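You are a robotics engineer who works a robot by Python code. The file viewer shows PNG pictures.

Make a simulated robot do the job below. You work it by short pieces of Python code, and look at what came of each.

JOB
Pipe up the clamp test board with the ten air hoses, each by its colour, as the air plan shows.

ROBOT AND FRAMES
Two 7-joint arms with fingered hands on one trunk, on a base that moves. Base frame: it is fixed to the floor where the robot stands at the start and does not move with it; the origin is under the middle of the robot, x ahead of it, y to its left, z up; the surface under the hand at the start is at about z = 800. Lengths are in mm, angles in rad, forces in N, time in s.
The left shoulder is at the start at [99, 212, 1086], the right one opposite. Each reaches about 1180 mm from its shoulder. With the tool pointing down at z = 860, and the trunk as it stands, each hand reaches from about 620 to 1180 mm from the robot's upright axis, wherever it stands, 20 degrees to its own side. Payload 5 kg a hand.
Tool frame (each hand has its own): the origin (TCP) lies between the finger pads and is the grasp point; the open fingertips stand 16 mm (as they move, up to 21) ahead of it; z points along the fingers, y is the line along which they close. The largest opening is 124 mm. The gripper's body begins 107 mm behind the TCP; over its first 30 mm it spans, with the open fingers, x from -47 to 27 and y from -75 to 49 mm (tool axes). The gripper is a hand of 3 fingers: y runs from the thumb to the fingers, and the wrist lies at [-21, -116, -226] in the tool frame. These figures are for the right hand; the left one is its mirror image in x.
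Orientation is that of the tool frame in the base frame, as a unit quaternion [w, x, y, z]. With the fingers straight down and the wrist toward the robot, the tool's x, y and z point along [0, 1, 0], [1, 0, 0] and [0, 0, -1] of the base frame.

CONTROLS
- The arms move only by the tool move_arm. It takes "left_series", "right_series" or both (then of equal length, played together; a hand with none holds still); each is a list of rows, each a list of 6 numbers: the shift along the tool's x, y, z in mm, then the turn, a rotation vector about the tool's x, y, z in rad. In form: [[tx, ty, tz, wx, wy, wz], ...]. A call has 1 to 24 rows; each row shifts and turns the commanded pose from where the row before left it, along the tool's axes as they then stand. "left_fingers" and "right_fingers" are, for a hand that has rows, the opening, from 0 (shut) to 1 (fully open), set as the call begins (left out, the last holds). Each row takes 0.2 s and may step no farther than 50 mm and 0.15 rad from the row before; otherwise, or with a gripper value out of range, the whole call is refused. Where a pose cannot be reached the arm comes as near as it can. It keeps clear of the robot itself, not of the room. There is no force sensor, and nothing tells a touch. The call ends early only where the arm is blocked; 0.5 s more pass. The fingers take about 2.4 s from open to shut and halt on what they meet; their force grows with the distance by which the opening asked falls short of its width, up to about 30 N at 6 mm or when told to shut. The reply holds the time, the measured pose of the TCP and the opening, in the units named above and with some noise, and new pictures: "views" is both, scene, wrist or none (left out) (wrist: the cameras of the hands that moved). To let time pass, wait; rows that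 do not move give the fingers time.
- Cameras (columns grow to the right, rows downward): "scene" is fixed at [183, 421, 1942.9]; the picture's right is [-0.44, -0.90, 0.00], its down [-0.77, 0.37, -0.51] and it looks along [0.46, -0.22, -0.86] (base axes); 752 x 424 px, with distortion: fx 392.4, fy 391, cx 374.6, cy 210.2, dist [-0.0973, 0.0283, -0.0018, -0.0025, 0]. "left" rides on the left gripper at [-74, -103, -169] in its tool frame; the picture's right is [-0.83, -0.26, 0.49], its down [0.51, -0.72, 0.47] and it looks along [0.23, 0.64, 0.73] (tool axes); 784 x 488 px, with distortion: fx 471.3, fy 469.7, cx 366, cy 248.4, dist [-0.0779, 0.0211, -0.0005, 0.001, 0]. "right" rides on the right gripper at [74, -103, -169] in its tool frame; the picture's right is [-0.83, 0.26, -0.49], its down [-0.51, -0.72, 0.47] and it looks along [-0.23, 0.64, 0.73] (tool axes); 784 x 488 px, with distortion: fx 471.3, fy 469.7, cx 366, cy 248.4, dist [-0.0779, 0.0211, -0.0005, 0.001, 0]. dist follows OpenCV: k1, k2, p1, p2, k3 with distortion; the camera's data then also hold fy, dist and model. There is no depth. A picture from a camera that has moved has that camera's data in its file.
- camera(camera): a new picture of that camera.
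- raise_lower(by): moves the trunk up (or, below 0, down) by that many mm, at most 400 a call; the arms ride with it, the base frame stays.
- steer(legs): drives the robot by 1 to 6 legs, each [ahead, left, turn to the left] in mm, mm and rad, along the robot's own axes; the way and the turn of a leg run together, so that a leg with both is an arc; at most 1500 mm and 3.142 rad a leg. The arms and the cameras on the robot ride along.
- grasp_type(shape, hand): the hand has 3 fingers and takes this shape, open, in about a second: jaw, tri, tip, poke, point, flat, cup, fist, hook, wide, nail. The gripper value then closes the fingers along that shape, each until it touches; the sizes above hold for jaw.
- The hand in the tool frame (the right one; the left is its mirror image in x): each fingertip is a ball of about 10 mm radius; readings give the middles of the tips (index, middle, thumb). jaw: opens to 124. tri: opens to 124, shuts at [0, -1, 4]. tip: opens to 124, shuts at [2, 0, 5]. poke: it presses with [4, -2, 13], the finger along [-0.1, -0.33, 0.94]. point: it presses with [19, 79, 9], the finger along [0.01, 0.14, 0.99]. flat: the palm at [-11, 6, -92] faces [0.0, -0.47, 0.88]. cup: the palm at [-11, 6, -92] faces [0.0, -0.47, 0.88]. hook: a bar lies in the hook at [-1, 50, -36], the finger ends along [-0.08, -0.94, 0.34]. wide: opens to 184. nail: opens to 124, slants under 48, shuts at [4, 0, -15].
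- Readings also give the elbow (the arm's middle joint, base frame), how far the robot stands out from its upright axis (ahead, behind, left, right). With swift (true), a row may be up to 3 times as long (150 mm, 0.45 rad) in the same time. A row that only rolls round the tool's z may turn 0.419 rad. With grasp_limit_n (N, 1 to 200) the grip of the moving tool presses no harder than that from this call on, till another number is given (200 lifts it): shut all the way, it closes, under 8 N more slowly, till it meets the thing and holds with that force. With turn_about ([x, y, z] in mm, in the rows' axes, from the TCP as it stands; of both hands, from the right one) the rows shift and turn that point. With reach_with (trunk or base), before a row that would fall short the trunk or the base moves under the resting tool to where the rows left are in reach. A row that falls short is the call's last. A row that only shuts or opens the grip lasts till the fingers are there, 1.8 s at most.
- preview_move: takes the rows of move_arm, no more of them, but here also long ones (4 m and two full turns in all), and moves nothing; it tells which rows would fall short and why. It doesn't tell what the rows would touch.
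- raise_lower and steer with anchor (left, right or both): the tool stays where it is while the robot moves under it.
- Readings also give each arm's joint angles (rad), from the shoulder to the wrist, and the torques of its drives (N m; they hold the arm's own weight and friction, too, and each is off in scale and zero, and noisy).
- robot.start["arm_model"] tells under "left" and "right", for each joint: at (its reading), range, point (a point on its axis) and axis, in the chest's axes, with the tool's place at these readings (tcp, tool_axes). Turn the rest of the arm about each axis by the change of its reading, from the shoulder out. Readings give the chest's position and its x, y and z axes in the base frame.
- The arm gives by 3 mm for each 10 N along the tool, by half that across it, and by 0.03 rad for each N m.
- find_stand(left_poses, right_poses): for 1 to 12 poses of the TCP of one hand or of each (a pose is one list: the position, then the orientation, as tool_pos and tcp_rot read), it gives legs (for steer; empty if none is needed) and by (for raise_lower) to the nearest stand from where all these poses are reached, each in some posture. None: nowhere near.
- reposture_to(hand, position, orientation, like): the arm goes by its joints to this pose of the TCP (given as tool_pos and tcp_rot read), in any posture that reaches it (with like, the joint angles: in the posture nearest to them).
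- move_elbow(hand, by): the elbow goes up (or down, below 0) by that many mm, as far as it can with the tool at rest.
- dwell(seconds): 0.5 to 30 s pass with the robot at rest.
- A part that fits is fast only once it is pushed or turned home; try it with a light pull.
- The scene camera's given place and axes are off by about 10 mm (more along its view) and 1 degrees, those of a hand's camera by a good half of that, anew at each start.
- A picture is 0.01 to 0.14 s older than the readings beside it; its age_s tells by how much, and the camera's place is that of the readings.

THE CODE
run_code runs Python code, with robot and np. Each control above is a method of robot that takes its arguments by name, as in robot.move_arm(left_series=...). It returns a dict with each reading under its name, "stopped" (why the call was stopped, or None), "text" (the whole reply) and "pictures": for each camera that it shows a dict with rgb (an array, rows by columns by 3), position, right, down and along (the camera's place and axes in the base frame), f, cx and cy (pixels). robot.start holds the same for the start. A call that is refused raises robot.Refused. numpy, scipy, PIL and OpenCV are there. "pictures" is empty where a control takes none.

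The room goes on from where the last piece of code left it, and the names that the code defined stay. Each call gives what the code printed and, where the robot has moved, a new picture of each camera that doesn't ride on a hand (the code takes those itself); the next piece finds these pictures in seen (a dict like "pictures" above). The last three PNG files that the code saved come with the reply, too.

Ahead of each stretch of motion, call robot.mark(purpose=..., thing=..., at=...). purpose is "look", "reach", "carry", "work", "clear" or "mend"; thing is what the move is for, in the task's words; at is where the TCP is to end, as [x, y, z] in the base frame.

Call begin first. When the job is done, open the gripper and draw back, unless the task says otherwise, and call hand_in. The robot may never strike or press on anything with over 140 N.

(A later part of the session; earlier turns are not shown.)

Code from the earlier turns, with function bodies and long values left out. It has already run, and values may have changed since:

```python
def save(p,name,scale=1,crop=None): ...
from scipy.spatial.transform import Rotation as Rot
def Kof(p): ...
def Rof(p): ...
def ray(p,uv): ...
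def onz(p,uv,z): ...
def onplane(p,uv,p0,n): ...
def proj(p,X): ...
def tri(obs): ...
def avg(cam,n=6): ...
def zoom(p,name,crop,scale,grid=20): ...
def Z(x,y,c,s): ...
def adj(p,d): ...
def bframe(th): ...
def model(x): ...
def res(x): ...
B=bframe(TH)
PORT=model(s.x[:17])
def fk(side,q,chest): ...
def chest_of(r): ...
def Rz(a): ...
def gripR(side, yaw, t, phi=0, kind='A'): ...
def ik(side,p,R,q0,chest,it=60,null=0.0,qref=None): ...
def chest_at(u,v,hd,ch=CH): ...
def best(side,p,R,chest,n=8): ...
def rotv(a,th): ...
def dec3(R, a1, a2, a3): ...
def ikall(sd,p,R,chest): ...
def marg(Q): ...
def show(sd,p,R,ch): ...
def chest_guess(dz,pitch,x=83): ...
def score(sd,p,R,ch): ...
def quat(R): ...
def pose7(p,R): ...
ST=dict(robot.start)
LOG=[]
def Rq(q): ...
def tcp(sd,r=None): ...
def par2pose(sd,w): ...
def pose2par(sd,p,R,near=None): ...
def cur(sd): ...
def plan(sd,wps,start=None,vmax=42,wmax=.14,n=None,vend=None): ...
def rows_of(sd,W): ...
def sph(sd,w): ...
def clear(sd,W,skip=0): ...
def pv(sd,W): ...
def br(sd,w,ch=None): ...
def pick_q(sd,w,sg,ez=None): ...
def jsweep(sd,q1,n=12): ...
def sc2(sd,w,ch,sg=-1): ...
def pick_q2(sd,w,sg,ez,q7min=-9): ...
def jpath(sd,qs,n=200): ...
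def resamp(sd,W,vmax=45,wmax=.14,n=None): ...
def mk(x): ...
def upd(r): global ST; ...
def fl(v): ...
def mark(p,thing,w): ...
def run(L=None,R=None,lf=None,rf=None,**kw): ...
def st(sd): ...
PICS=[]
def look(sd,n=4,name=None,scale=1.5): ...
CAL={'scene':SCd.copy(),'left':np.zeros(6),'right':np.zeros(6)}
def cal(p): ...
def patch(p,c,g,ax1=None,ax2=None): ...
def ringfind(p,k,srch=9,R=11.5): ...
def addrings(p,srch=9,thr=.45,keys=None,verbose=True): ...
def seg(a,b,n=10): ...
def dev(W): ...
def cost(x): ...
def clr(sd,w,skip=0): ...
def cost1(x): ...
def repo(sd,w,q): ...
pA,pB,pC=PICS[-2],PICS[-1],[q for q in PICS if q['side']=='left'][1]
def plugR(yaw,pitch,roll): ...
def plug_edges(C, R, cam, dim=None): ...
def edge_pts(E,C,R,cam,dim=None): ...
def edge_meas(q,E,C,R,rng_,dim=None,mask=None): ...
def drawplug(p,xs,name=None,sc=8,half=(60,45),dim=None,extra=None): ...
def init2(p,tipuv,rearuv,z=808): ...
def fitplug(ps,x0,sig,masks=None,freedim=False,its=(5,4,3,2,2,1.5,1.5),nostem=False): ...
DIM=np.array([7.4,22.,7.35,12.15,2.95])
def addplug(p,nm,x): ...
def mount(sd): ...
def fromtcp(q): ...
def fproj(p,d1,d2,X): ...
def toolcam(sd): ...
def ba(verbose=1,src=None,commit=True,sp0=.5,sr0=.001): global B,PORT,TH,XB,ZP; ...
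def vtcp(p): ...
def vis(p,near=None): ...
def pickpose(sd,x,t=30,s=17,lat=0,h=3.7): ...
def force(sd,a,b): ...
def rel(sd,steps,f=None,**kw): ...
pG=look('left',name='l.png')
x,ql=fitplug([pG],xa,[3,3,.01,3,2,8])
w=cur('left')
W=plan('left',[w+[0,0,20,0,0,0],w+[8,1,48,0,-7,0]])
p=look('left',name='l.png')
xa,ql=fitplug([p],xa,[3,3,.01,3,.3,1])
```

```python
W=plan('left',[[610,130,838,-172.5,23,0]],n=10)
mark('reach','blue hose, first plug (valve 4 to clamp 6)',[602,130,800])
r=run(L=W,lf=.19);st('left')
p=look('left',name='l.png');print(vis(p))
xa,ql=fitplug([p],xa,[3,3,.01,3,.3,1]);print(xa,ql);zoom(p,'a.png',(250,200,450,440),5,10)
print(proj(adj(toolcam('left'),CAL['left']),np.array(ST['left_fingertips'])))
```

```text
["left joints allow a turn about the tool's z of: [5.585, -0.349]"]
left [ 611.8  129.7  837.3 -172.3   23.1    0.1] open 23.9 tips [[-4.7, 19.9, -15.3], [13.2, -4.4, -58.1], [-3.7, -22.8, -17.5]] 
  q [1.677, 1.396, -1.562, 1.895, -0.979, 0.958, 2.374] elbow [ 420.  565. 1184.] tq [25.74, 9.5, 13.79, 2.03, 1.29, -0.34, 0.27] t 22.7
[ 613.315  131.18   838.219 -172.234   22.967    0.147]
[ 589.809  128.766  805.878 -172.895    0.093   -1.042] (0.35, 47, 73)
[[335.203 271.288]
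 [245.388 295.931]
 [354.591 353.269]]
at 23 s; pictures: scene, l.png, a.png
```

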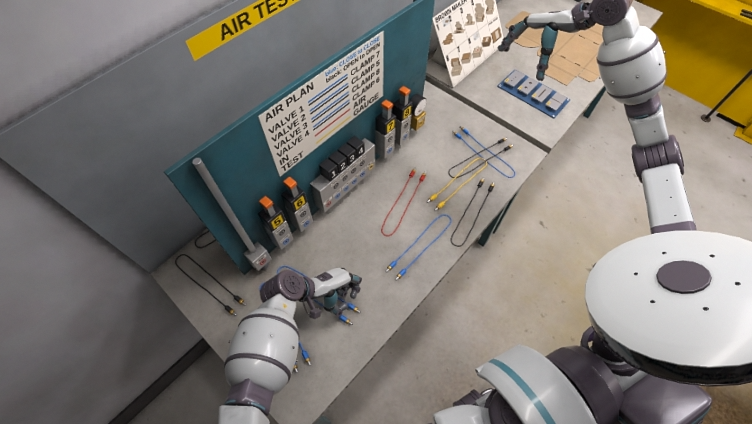

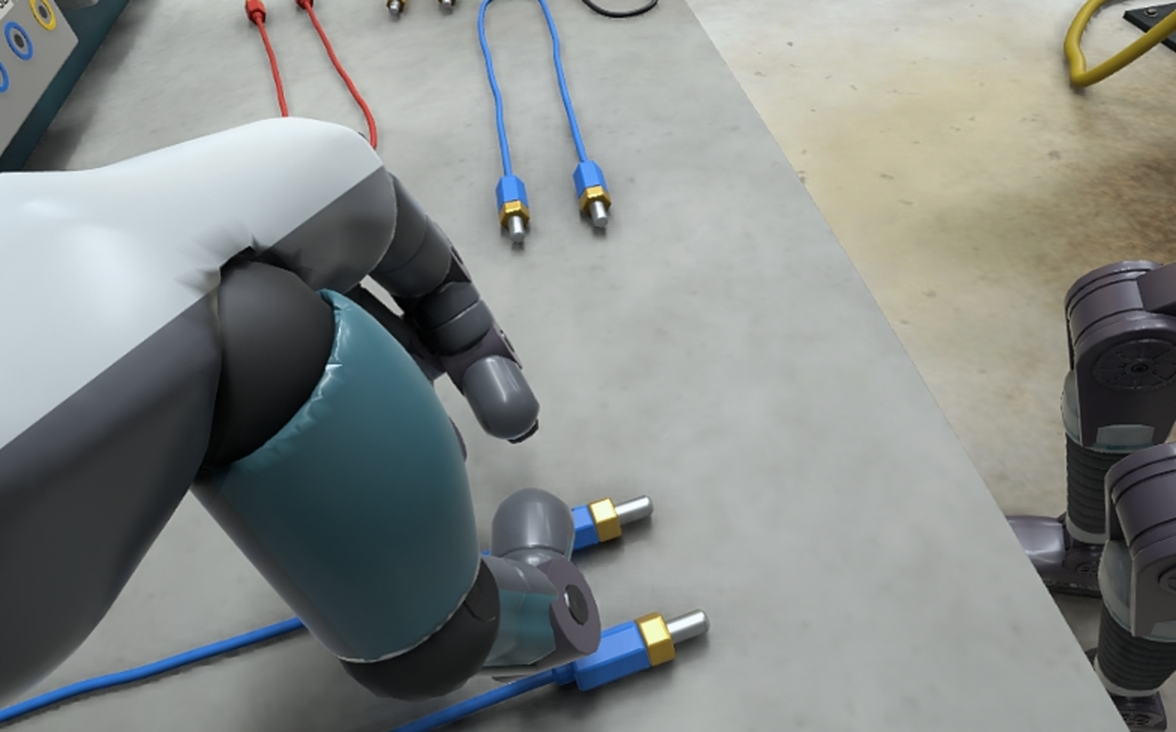

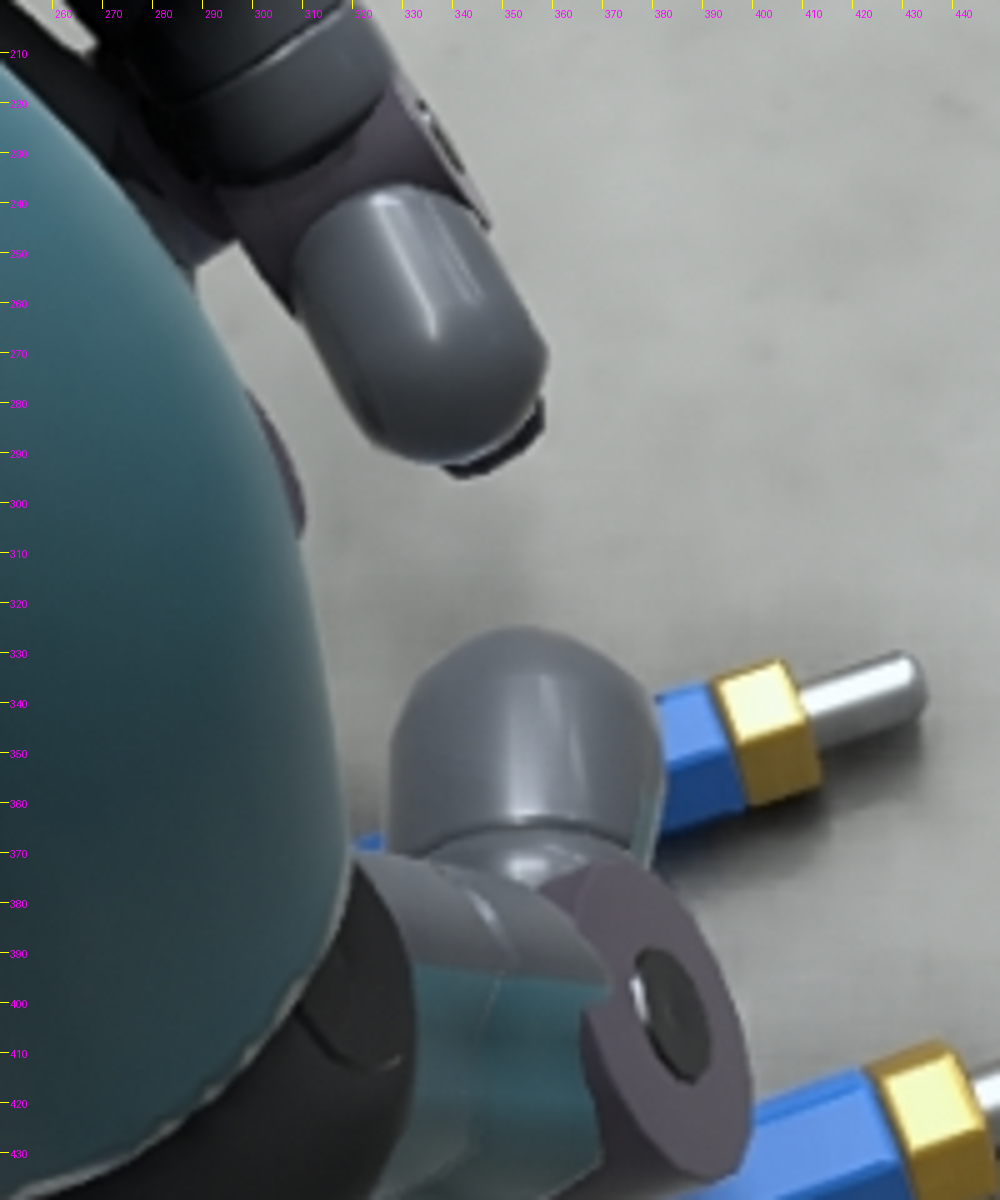

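```python
tc=adj(toolcam('left'),CAL['left'])
for nm,uv,xs in [('thumb hub',(383,402),(-14,-17)),('index hub',(338,227),(-13,-16)),('nail a',(357,280),(-9,-10)),('nail b',(340,293.5),(0,1)),('thumb hub low edge',(395,433),(-14,-17)),('thumb hub up edge',(372,373),(-14,-17))]:
    print(nm,[onplane(tc,uv,[x,0,0],np.array([1.,0,0])).round(1) for x in xs])
pT=PICS[-5]
for nm,uv,xs in [('tip shape thumb hub',(377,358),(-12,-15)),]:
    print(nm,[onplane(tc,uv,[x,0,0],np.array([1.,0,0])).round(1) for x in xs])
scn2=look('scene',10);zoom(scn2,'b.png',(280,250,380,340),10,10)
```

```text
thumb hub [array([-14. , -50.9, -29.7]), array([-17. , -54. , -37.1])]
index hub [array([-13. ,  41.2, -16.6]), array([-16. ,  33.4, -24.6])]
nail a [array([-9. , 18.3, -3.8]), array([-10. ,  16.2,  -6.5])]
nail b [array([ 0. , 14.6, -6.3]), array([ 1. , 16.4, -4. ])]
thumb hub low edge [array([-14. , -61.2, -27.8]), array([-17. , -63.8, -35.3])]
thumb hub up edge [array([-14. , -40.7, -31.4]), array([-17. , -44.3, -38.7])]
tip shape thumb hub [array([-12. , -29.2, -17.6]), array([-15. , -33.3, -25.3])]
at 23 s; pictures: b.png
```

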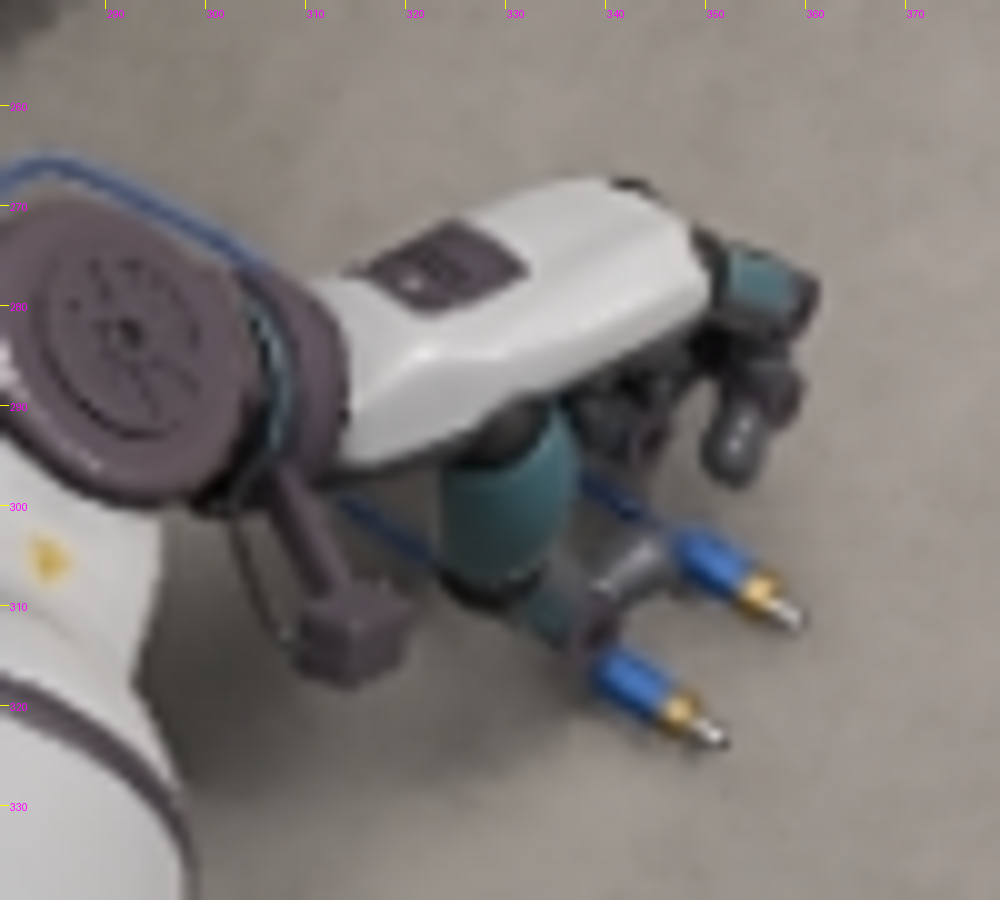

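```python
def fuse(p):
    o=fromtcp(p);q=dict(p);q['position']=(p['position']+o['position'])/2
    q['right'],q['down'],q['along']=Rot.from_matrix([Rof(p),Rof(o)]).mean().as_matrix();return q
def look(sd,n=4,name=None,scale=1.5):
    p=avg(sd,n);p['side']=sd;p['st']=dict(ST)
    if sd!='scene': p=fuse(p)
    PICS.append(p)
    if name: save(p,name,scale)
    return p
PC={'left':np.array([-4.2,-1.2,-16.]),'right':np.array([4.2,-1.2,-16.])}
def pickpose(sd,x,t=23,s=17,lat=0,z=797):
    a=np.array([np.cos(np.radians(x[3])),np.sin(np.radians(x[3])),0]);l=np.array([-a[1],a[0],0])
    c=np.r_[x[:2],0]-a*s+l*lat-B.T@gripR(sd,x[3],t)@PC[sd]
    return np.r_[c[:2],z,x[3],t,0]
p=look('left');xa,ql=fitplug([p],xa,[3,3,.01,3,.3,1]);print(xa,ql);S0=dict(ST)
wp=pickpose('left',xa,lat=2.3);print(vis(p),wp)
W=plan('left',[wp+[0,0,22,0,0,0],wp],start=vis(p),vend=5);print(len(W))
mark('reach','blue hose, first plug (valve 4 to clamp 6)',wp)
r=run(L=W);st('left');print(force('left',S0,ST))
p=look('left',name='l.png');print(vis(p))
x,ql=fitplug([p],xa,[3,3,.01,3,.3,1]);print(x,ql);drawplug(p,[x],'a.png',6,(90,90))
```

```text
[ 588.999  128.235  805.878 -172.944    0.114   -0.918] (0.33, 48, 73)
[ 612.535  130.446  837.759 -172.247   23.03     0.146] [ 603.933  126.556  797.    -172.944   23.       0.   ]
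4
["left joints allow a turn about the tool's z of: [5.585, -0.349]"]
left [ 603.7  124.9  801.8 -173.1   22.5    0.3] open 22.9 tips [[-4.5, 20.8, -15.2], [13.4, -4.5, -57.2], [-4.8, -23.0, -16.8]] 
  q [1.623, 1.367, -1.578, 1.883, -1.004, 0.906, 2.339] elbow [ 427.  556. 1174.] tq [19.54, 9.51, 8.54, 2.25, -0.13, -0.2, -0.16] t 23.8
(array([ 1.8,  0.5, 11.8]), array([-0.3,  1.1,  0.2,  0.9, -0.1, -0.1, -0.2]))
[ 603.727  124.704  801.819 -173.11    22.485    0.349]
[ 589.131  128.162  805.878 -172.446    0.137   -1.371] (0.27, 44, 73)
at 24 s; pictures: scene, l.png, a.png
```

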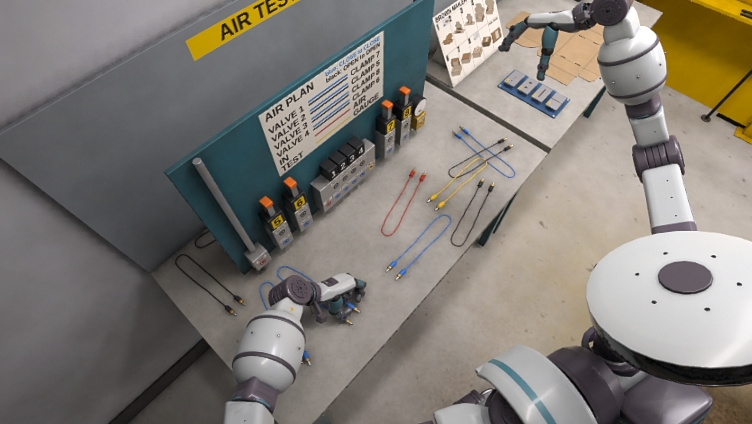

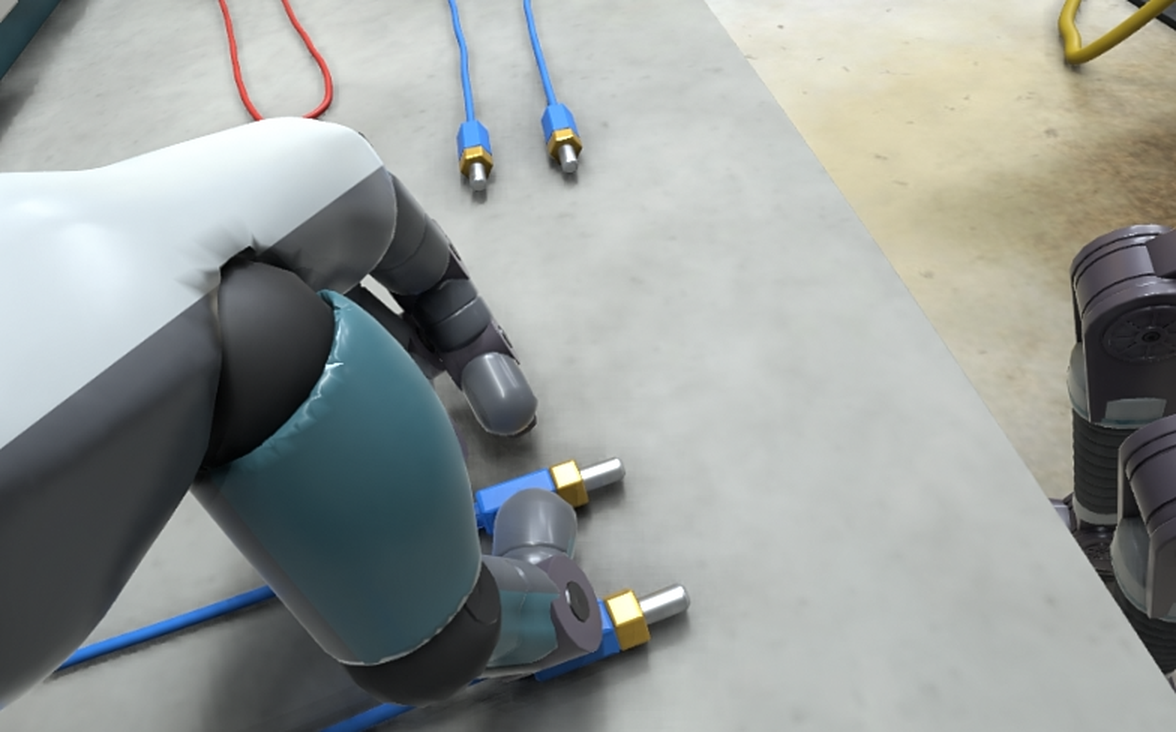

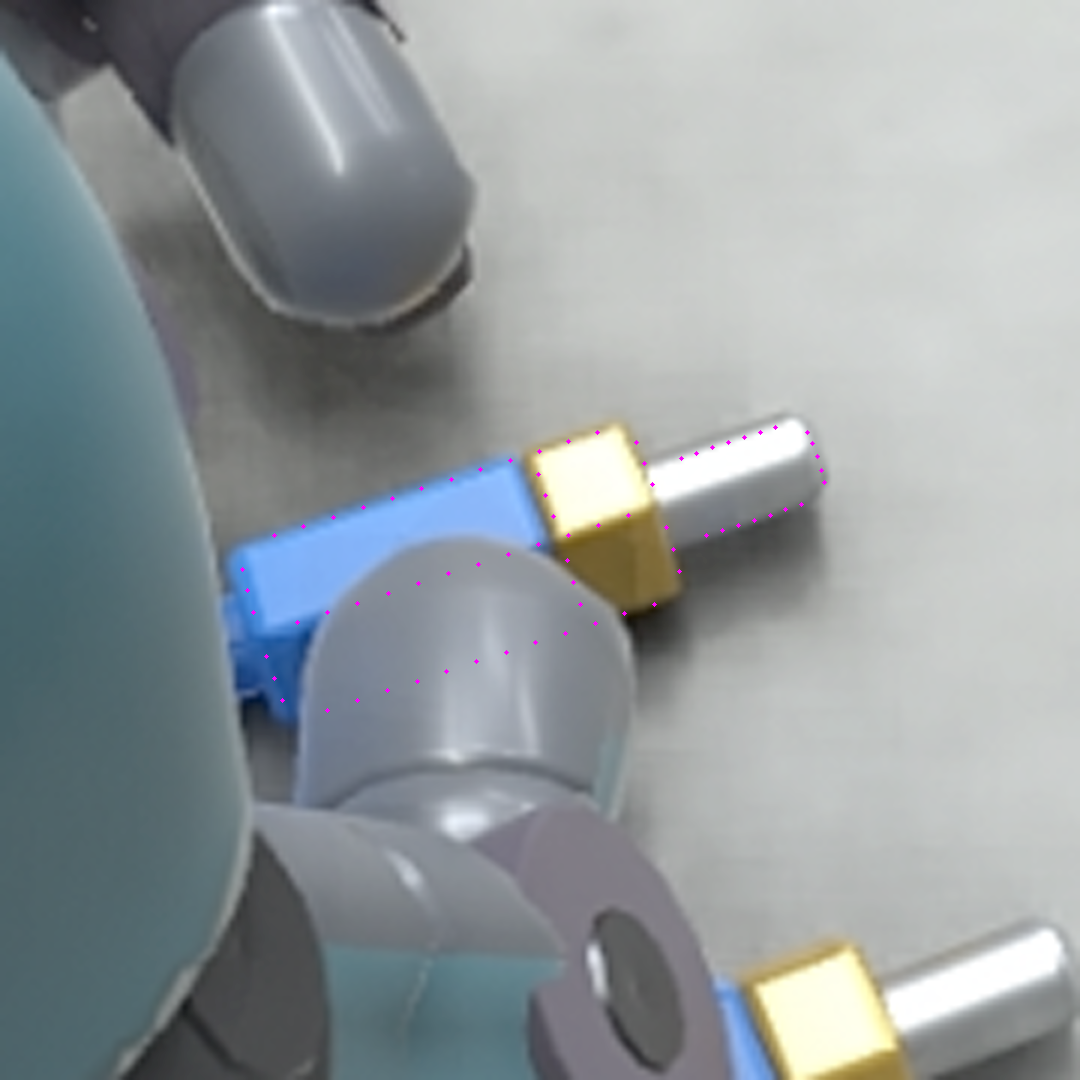

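```python
l=np.array([-np.sin(np.radians(xa[3])),np.cos(np.radians(xa[3])),0]);zz=np.array([0,0,1.])
r=rel('left',[5.5*zz+1.5*l,5*l-zz,5*l-1.5*zz,5*l-2*zz,2*l-1.5*zz]);st('left');print(force('left',S0,ST))
p=look('left',name='l.png');print(vis(p))
x0=xa.copy();x0[:3]+=l*15
x,ql=fitplug([p],x0,[4,4,.01,6,.3,1],its=(9,7,5,4,3,2,1.5,1.5));print(x,ql);drawplug(p,[x],'a.png',6,(90,90))
```

```text
["left joints allow a turn about the tool's z of: [5.585, -0.349]"]
left [ 605.1  107.3  795.2 -173.1   22.7    0.1] open 23.6 tips [[-4.5, 20.8, -15.2], [13.4, -4.5, -57.2], [-1.8, -22.0, -15.8]] 
  q [1.618, 1.337, -1.574, 1.878, -1.014, 0.89, 2.361] elbow [ 436.  548. 1164.] tq [27.35, 10.1, 12.83, 2.77, 1.1, -0.19, 0.3] t 25.3
(array([ 0.5, -0.6, -0.2]), array([ 1.8,  0.3, -0.7,  0.6, -0.2, -0. ,  0. ]))
[ 605.466  107.612  795.41  -173.137   22.672    0.104]
[ 593.455  109.195  805.878 -165.423    0.184   -1.207] (0.28, 51, 73)
at 25 s; pictures: scene, l.png, a.png
```

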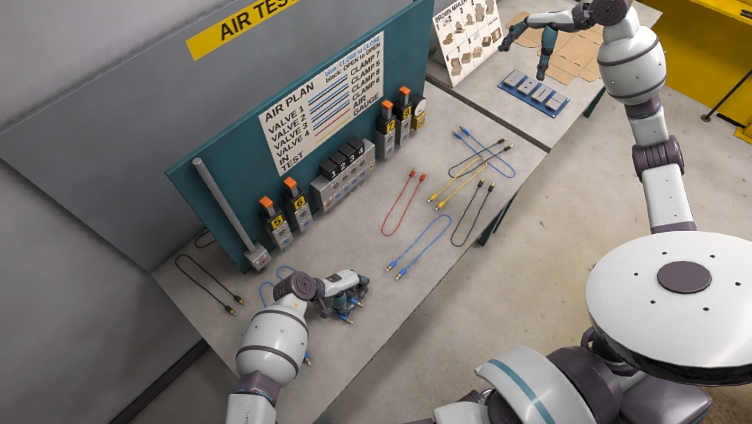

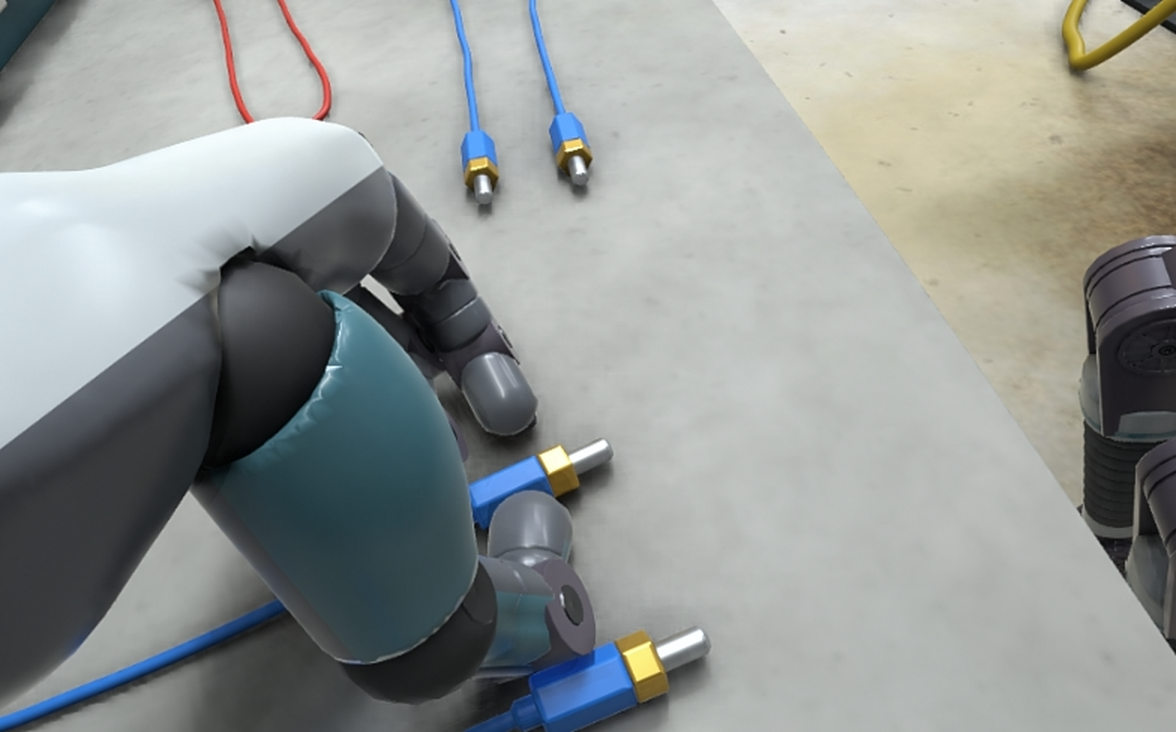

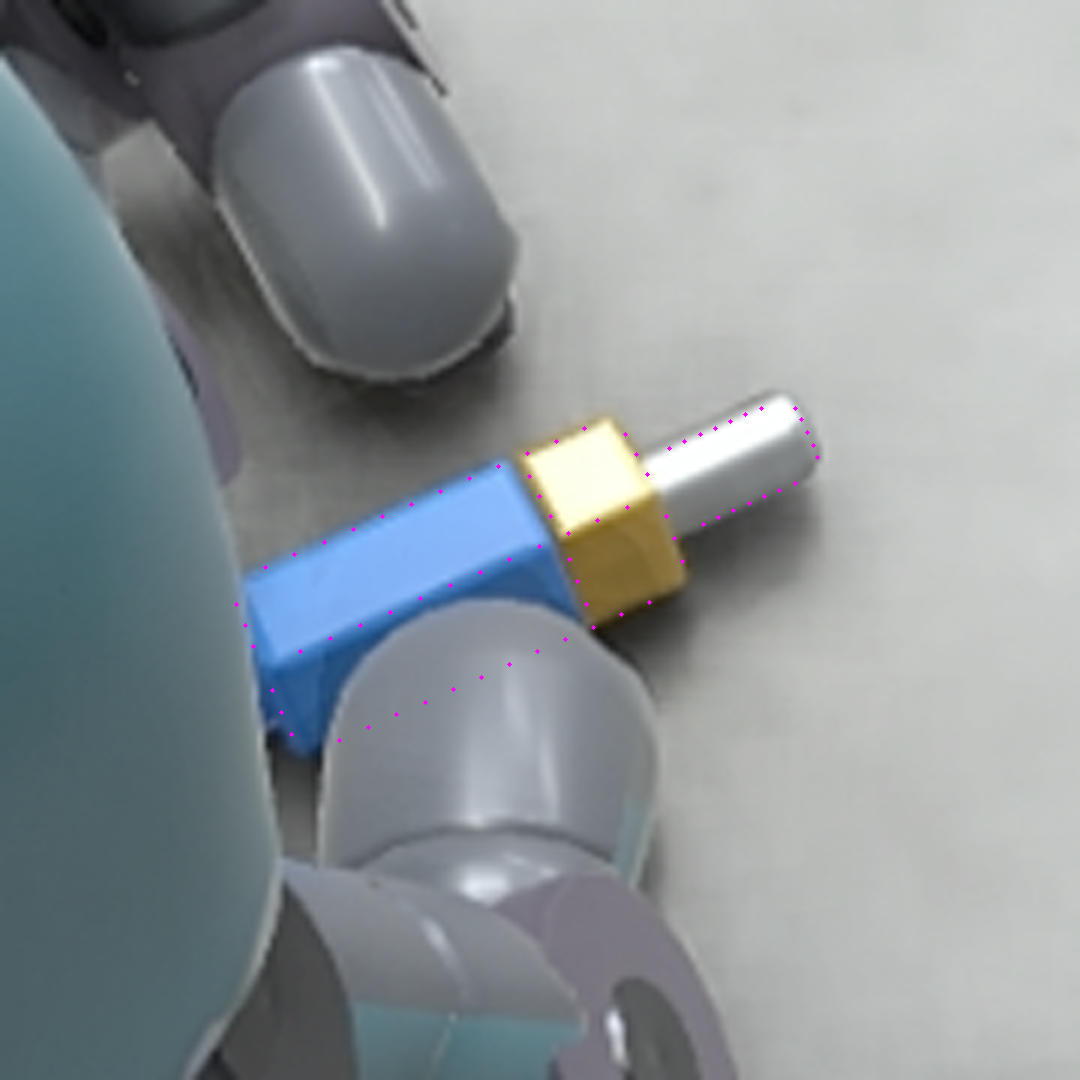

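```python
xa=x;PC['left']=np.array([-3.6,-.8,-15.5])
wp=pickpose('left',xa,lat=0,z=794,s=16);print(wp)
r=run(L=plan('left',[wp],start=vis(p)));st('left');print(force('left',S0,ST))
r=rel('left',[[0,0,0]],0,grasp_limit_n=6);st('left');print(force('left',S0,ST))
p=look('left',name='l.png');print(vis(p))
x,ql=fitplug([p],xa,[4,4,.01,6,3,8],its=(7,5,4,3,2,1.5,1.5));print(x,ql);drawplug(p,[x],'a.png',6,(90,90))
```

```text
[ 606.487  111.758  794.    -165.423   23.       0.   ]
["left joints allow a turn about the tool's z of: [5.76, -0.175]"]
left [ 606.2  112.1  795.  -165.6   23.2   -0.2] open 24.3 tips [[-4.5, 20.8, -15.2], [13.4, -4.5, -57.2], [-2.5, -23.3, -17.2]] 
  q [1.602, 1.375, -1.578, 1.906, -1.026, 0.799, 2.45] elbow [ 424.  558. 1172.] tq [24.85, 10.24, 12.32, 2.64, 1.03, -0.23, 0.08] t 26.0
(array([ 0.7, -0.2,  2.2]), array([ 0.4,  0.8, -0.3,  0.7, -0. , -0.1, -0.1]))
["left joints allow a turn about the tool's z of: [5.76, -0.175]"]
left [ 606.2  111.7  795.  -165.4   23.1   -0.2] open 7.9 tips [[-6.1, 12.2, -14.2], [13.1, -4.1, -61.6], [-2.7, -17.2, -17.1]] 
  q [1.602, 1.377, -1.578, 1.908, -1.026, 0.796, 2.452] elbow [ 422.  557. 1176.] tq [24.82, 10.8, 12.53, 2.47, 0.87, -0.23, 0.17] t 27.5
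(array([ 0.4, -0.8,  1.9]), array([ 0.2,  1. , -0.2,  0.8, -0.1, -0.1, -0. ]))
[ 606.614  111.111  795.172 -165.456   23.147   -0.096]
[ 592.516  109.993  805.879 -168.2      1.268   -1.397] (0.33, 47, 73)
at 28 s; pictures: scene, l.png, a.png
```

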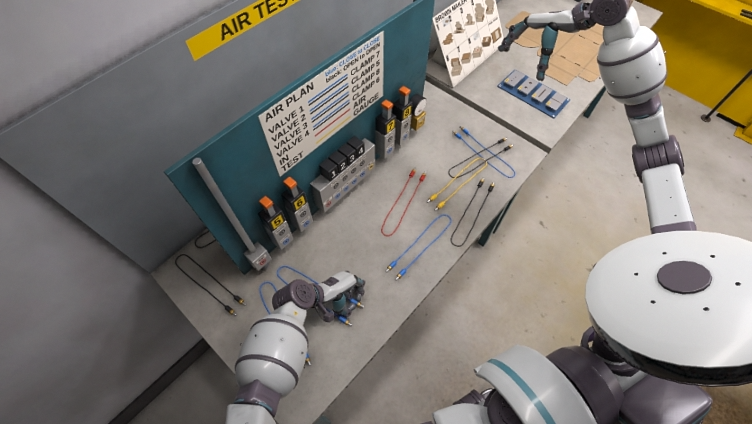

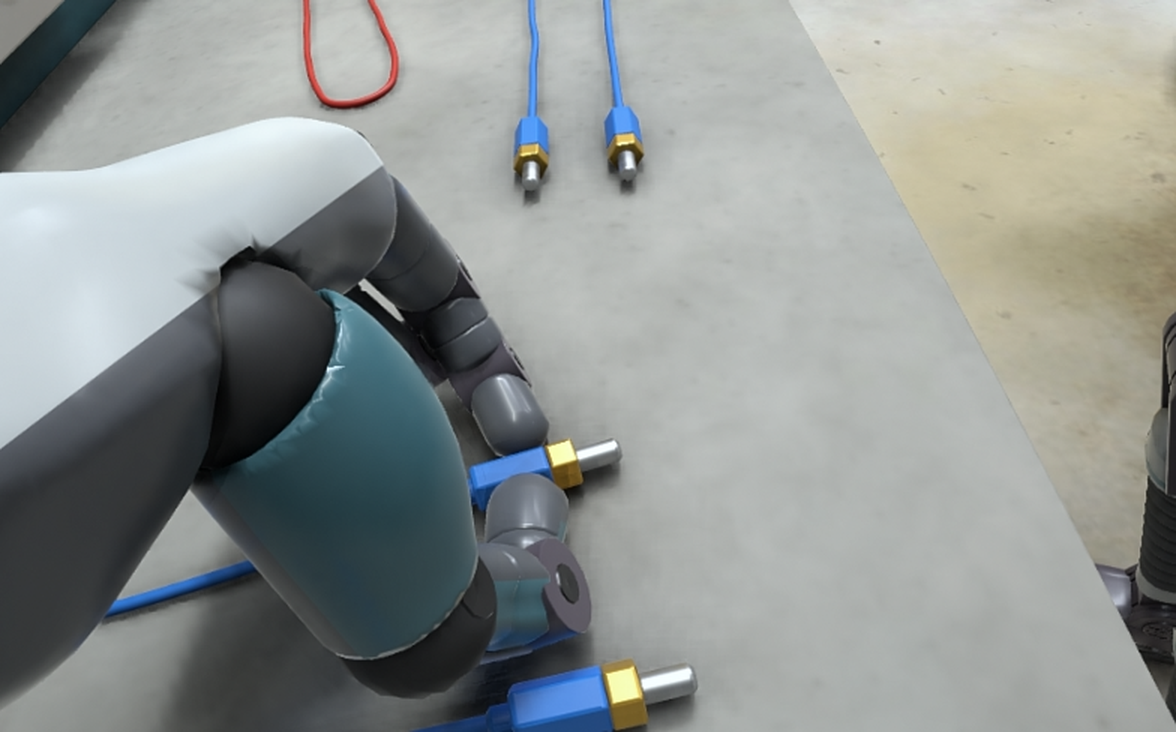

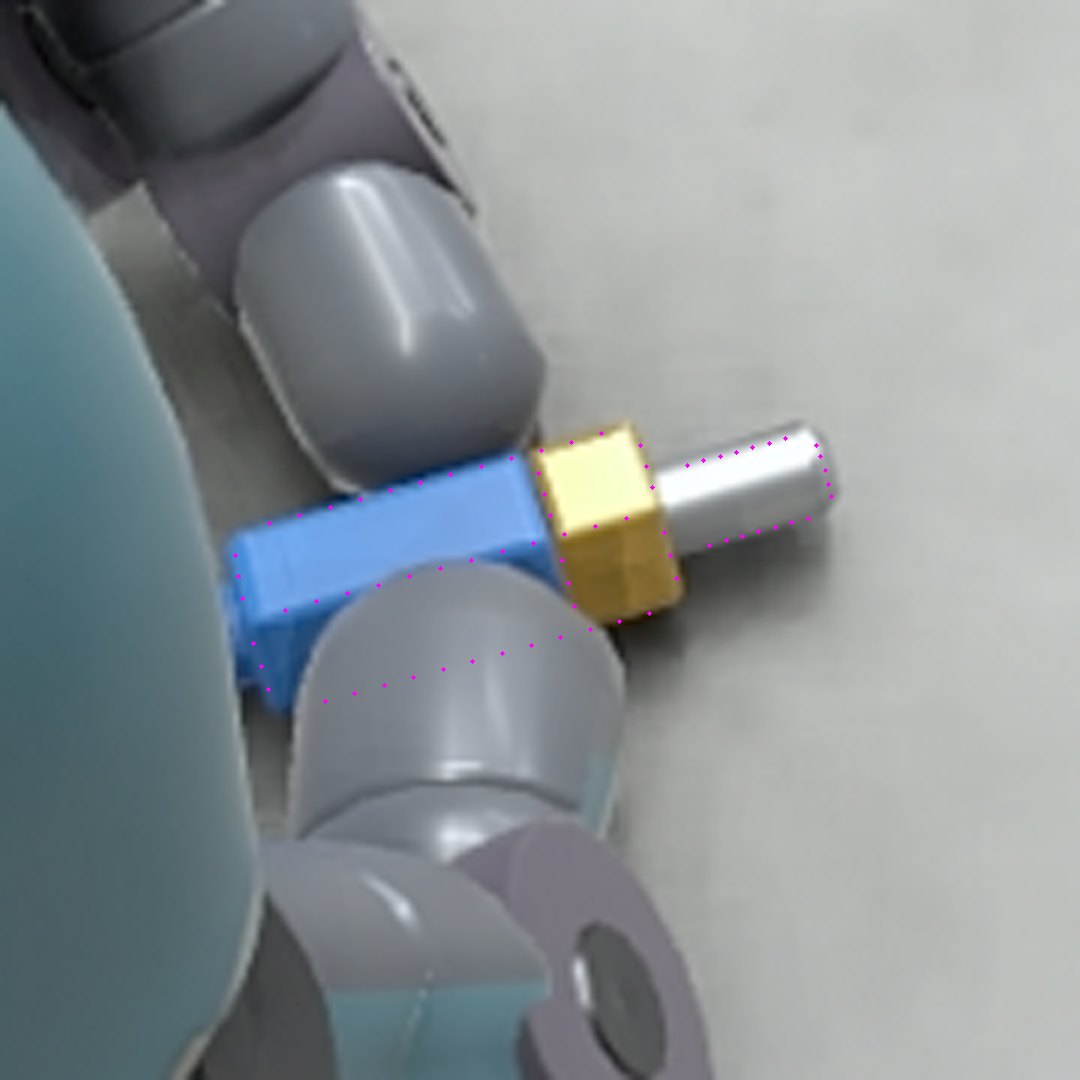

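```python
def inhand(p,x):
    pp,RR=vtcp(p);return RR.T@(B@x[:3]-pp),RR.T@plugR(*x[3:6])
def predict(p,h):
    pp,RR=vtcp(p);e=Rot.from_matrix(B.T@RR@h[1]).as_euler('ZYX',degrees=True);return np.r_[B.T@(pp+RR@h[0]),e[0],-e[1],e[2]]
H=inhand(p,x);print(H[0],H[1][:,0])
mark('carry','blue hose, first plug (valve 4 to clamp 6)',[865,45.5,865])
r=rel('left',[8*zz]*4);st('left')
p=look('left',name='l.png');x0=predict(p,H)
x,ql=fitplug([p],x0,[2,2,2,6,6,8],its=(5,4,3,2,1.5,1.5));print(x0,x,ql);drawplug(p,[x0],'a.png',6,(90,90))
```

```text
[-17.016  -2.44   -4.374] [-0.927 -0.048  0.372]
["left joints allow a turn about the tool's z of: [5.76, -0.175]"]
left [ 610.   112.4  828.3 -165.4   23.1   -0.2] open 6.3 tips [[-6.2, 11.7, -14.0], [13.3, -3.2, -64.7], [-3.3, -17.6, -16.9]] 
  q [1.632, 1.403, -1.546, 1.941, -1.031, 0.84, 2.496] elbow [ 414.  566. 1181.] tq [25.18, 9.76, 13.65, 2.2, 1.33, -0.36, 0.29] t 28.7
[ 594.865  110.961  838.915 -168.17     1.247   -1.375] [ 594.727  112.044  838.368 -167.138    0.318    0.16 ] (0.24, 44, 73)
at 29 s; pictures: scene, l.png, a.png
```

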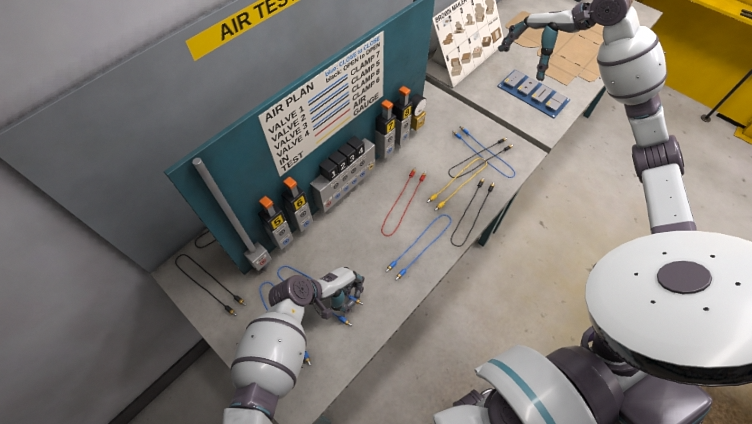

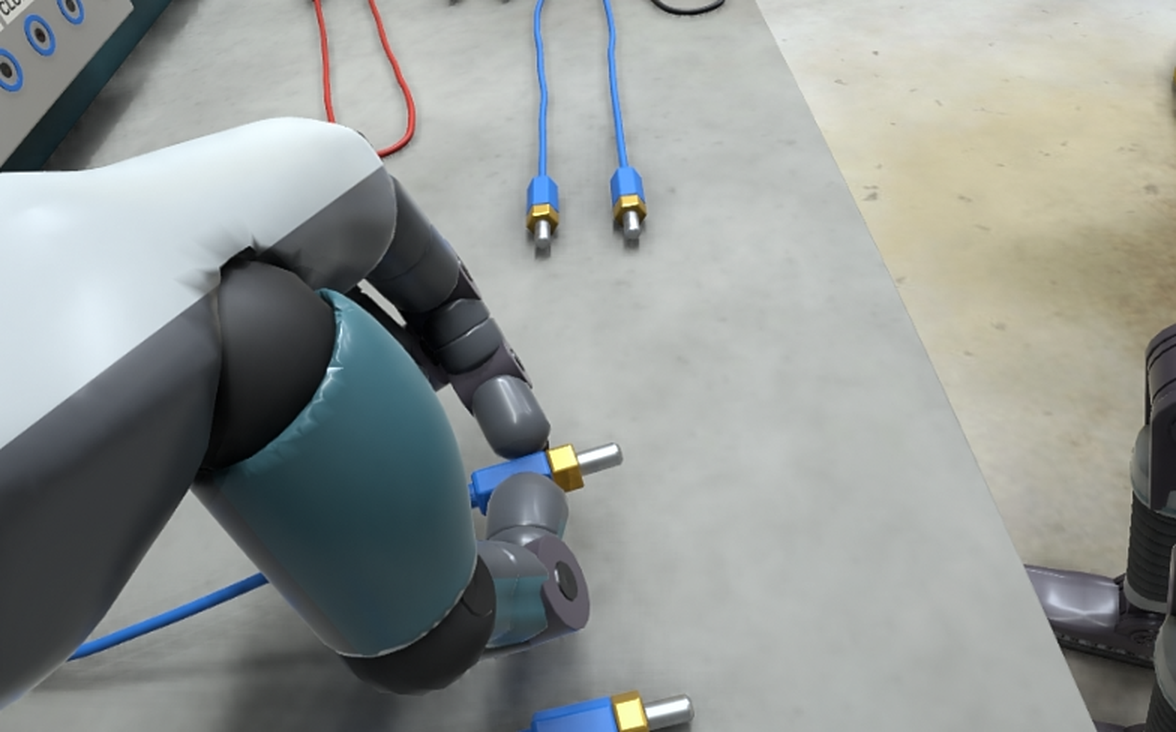

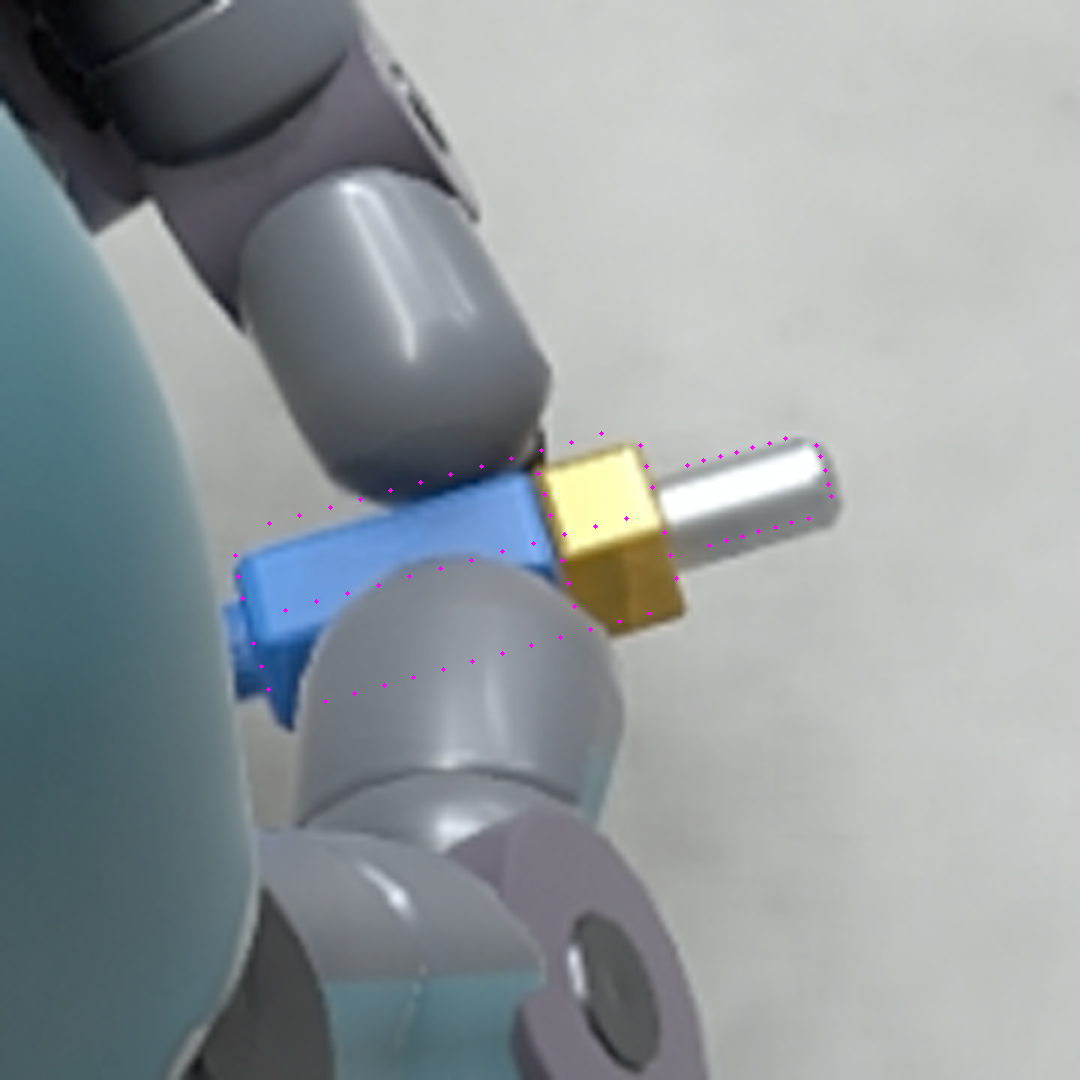

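```python
H=inhand(p,x);print(H[0],H[1][:,0])
r=rel('left',[5*zz]*5,0,grasp_limit_n=15);st('left')
p=look('left');x0=predict(p,H)
x,ql=fitplug([p],x0,[2,2,2,6,6,8],its=(5,4,3,2,1.5,1.5));print(x0,x,ql);drawplug(p,[x0],'a.png',6,(90,90))
```

```text
[-16.675  -3.524  -3.928] [-0.921 -0.03   0.387]
["left joints allow a turn about the tool's z of: [5.76, -0.175]"]
left [ 606.3  111.9  851.6 -165.4   23.1   -0.2] open 5.2 tips [[-6.2, 11.7, -14.0], [12.6, -3.4, -71.9], [-2.6, -16.2, -16.1]] 
  q [1.651, 1.421, -1.522, 1.963, -1.035, 0.871, 2.531] elbow [ 410.  569. 1186.] tq [25.62, 9.99, 13.95, 2.39, 1.37, -0.33, 0.38] t 30.1
[ 592.606  111.577  862.144 -167.182    0.285    0.149] [ 592.475  111.312  862.483 -166.267    1.343   -1.181] (0.24, 42, 73)
at 30 s; pictures: scene, a.png
```

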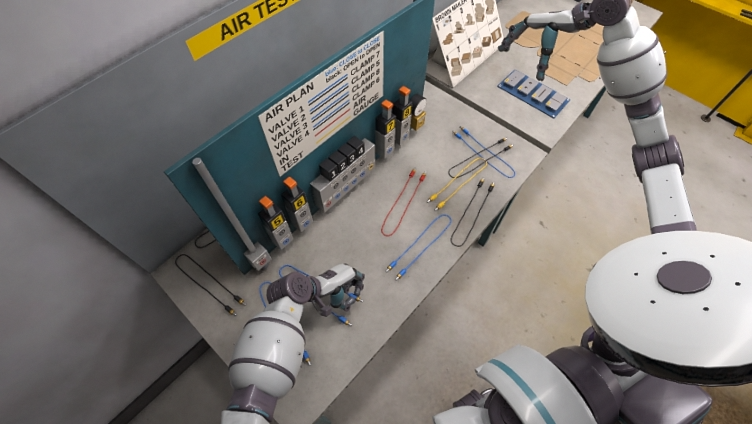

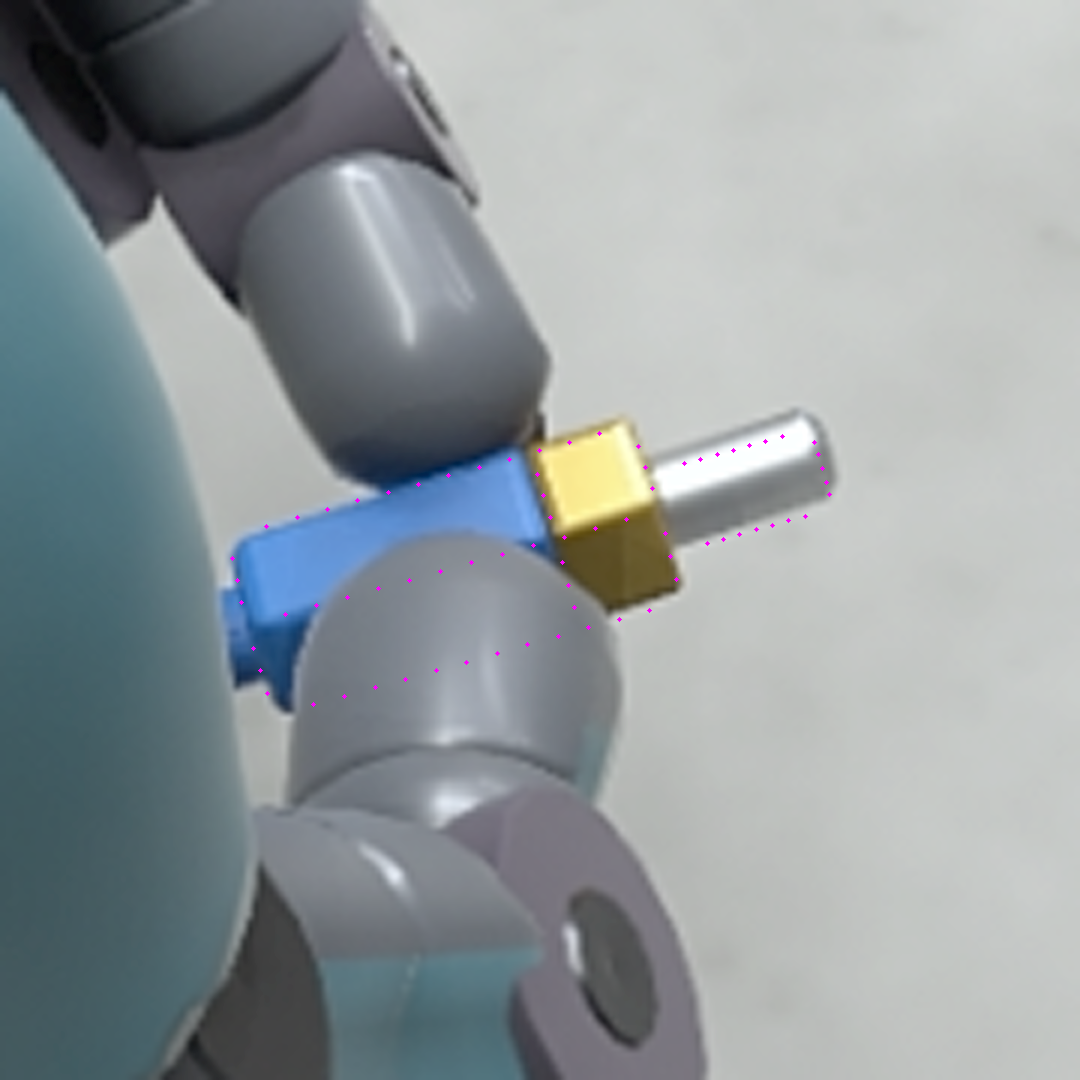

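```python
H=inhand(p,x);print(H[0],H[1][:,0])
HS=np.array([[5,14,-15,10],[3,-17,-16,11],[5,36,-24,11],[3,-45,-29,12],[5,55,-50,13],[-16,35,-35,13],[8,45,-75,18],[-16,45,-75,18],[0,-55,-55,17],[0,-52,-85,26],[-10,0,-115,38],[-10,-50,-150,45],[-21,-116,-226,62],[74,-103,-169,22]],float)
BOX=[([470,-2200,0],[1165,480,800]),([934,-625,0],[960,272,1335]),([882,-560,845],[940,250,1020]),([895,-470,1020],[940,155,1090]),([895,205,900],[935,240,1340]),([1165,-2200,0],[1400,900,2000])]
def inspose(sd,H,k,d,phi=15,near=0,off=(0,0)):
    # tool pose with the plug on the port's axis and the stem's tip d mm short of the face
    a=H[1][:,0];t=np.degrees(np.arcsin(a[2]));R0=gripR(sd,0,t,phi);U=B[:,0];v=R0@a;c=np.cross(v,U)
    R=Rot.from_rotvec(c/(np.linalg.norm(c)+1e-12)*np.arcsin(np.linalg.norm(c))).as_matrix()@R0
    return pose2par(sd,PORT[k]+B@np.r_[0,off]-U*(d+DIM[3])-R@H[0],R,near)
wi=inspose('left',H,'C5',22,near=-360);print(wi,cur('left'))
W=plan('left',[[630,110,885,-190,23,0],[670,110,900,-275,23,0],wi+[-70,0,15,25,0,-5],wi],vmax=30);print(len(W),clear('left',W));print(pv('left',np.vstack([W,inspose('left',H,'C5',-12,near=-360)])))
```

```text
[-16.985  -3.3    -4.164] [-0.929 -0.014  0.371]
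[ 833.885  130.688  864.249 -359.179   21.537   14.999] [ 606.296  111.876  851.6   -165.386   23.095   -0.153]
26 (np.float64(25.0), 'row', 9, 'sph', 12, 'box', 3)
every row is in reach
left fingertips at the last pose, as now bent (base frame): [[757.0, 450.0, 876.0], [721.0, 434.0, 924.0], [763.0, 425.0, 884.0]]
at 30 s; pictures: scene
```

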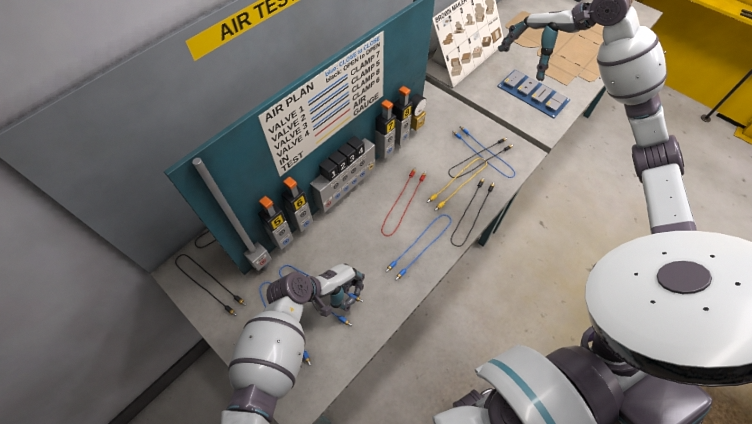

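```python
W=plan('left',[[610,112,880,-195,23,0],[650,115,895,-280,23,0],wi+[-70,0,15,25,0,-5],wi],vmax=30,wmax=.148);print(len(W),clear('left',W))
mark('carry','blue hose, first plug, to clamp 5 CLOSE',wi)
r=run(L=W);st('left')
p=look('left',name='l.png');x0=predict(p,H)
x,ql=fitplug([p],x0,[2,2,2,6,6,8],its=(5,4,3,2,1.5,1.5));print(x0,x,ql);drawplug(p,[x],'a.png',6,(90,90))
addrings(p,4,.15)
```

```text
25 (np.float64(31.6), 'row', 24, 'sph', 13, 'box', 3)
["left joints allow a turn about the tool's z of: [1.222, -3.491]"]
left [834.  131.2 863.8   0.7  21.8  14.9] open 4.2 tips [[-7.6, 11.0, -14.0], [12.6, -3.4, -71.9], [-3.0, -14.6, -16.9]] 
  q [2.248, 1.014, -2.119, 1.855, -2.016, 1.47, -0.089] elbow [ 546.  433. 1257.] tq [35.66, -2.35, 14.3, -1.24, -1.47, 0.38, 0.13] t 35.5
[848.108 130.471 875.353  -0.018   0.162 -16.233] [847.992 133.565 873.246   6.921   0.749 -19.686] (0.52, 36, 73)
left O5(-0.8,-0.2|0.14)
at 36 s; pictures: scene, l.png, a.png
```

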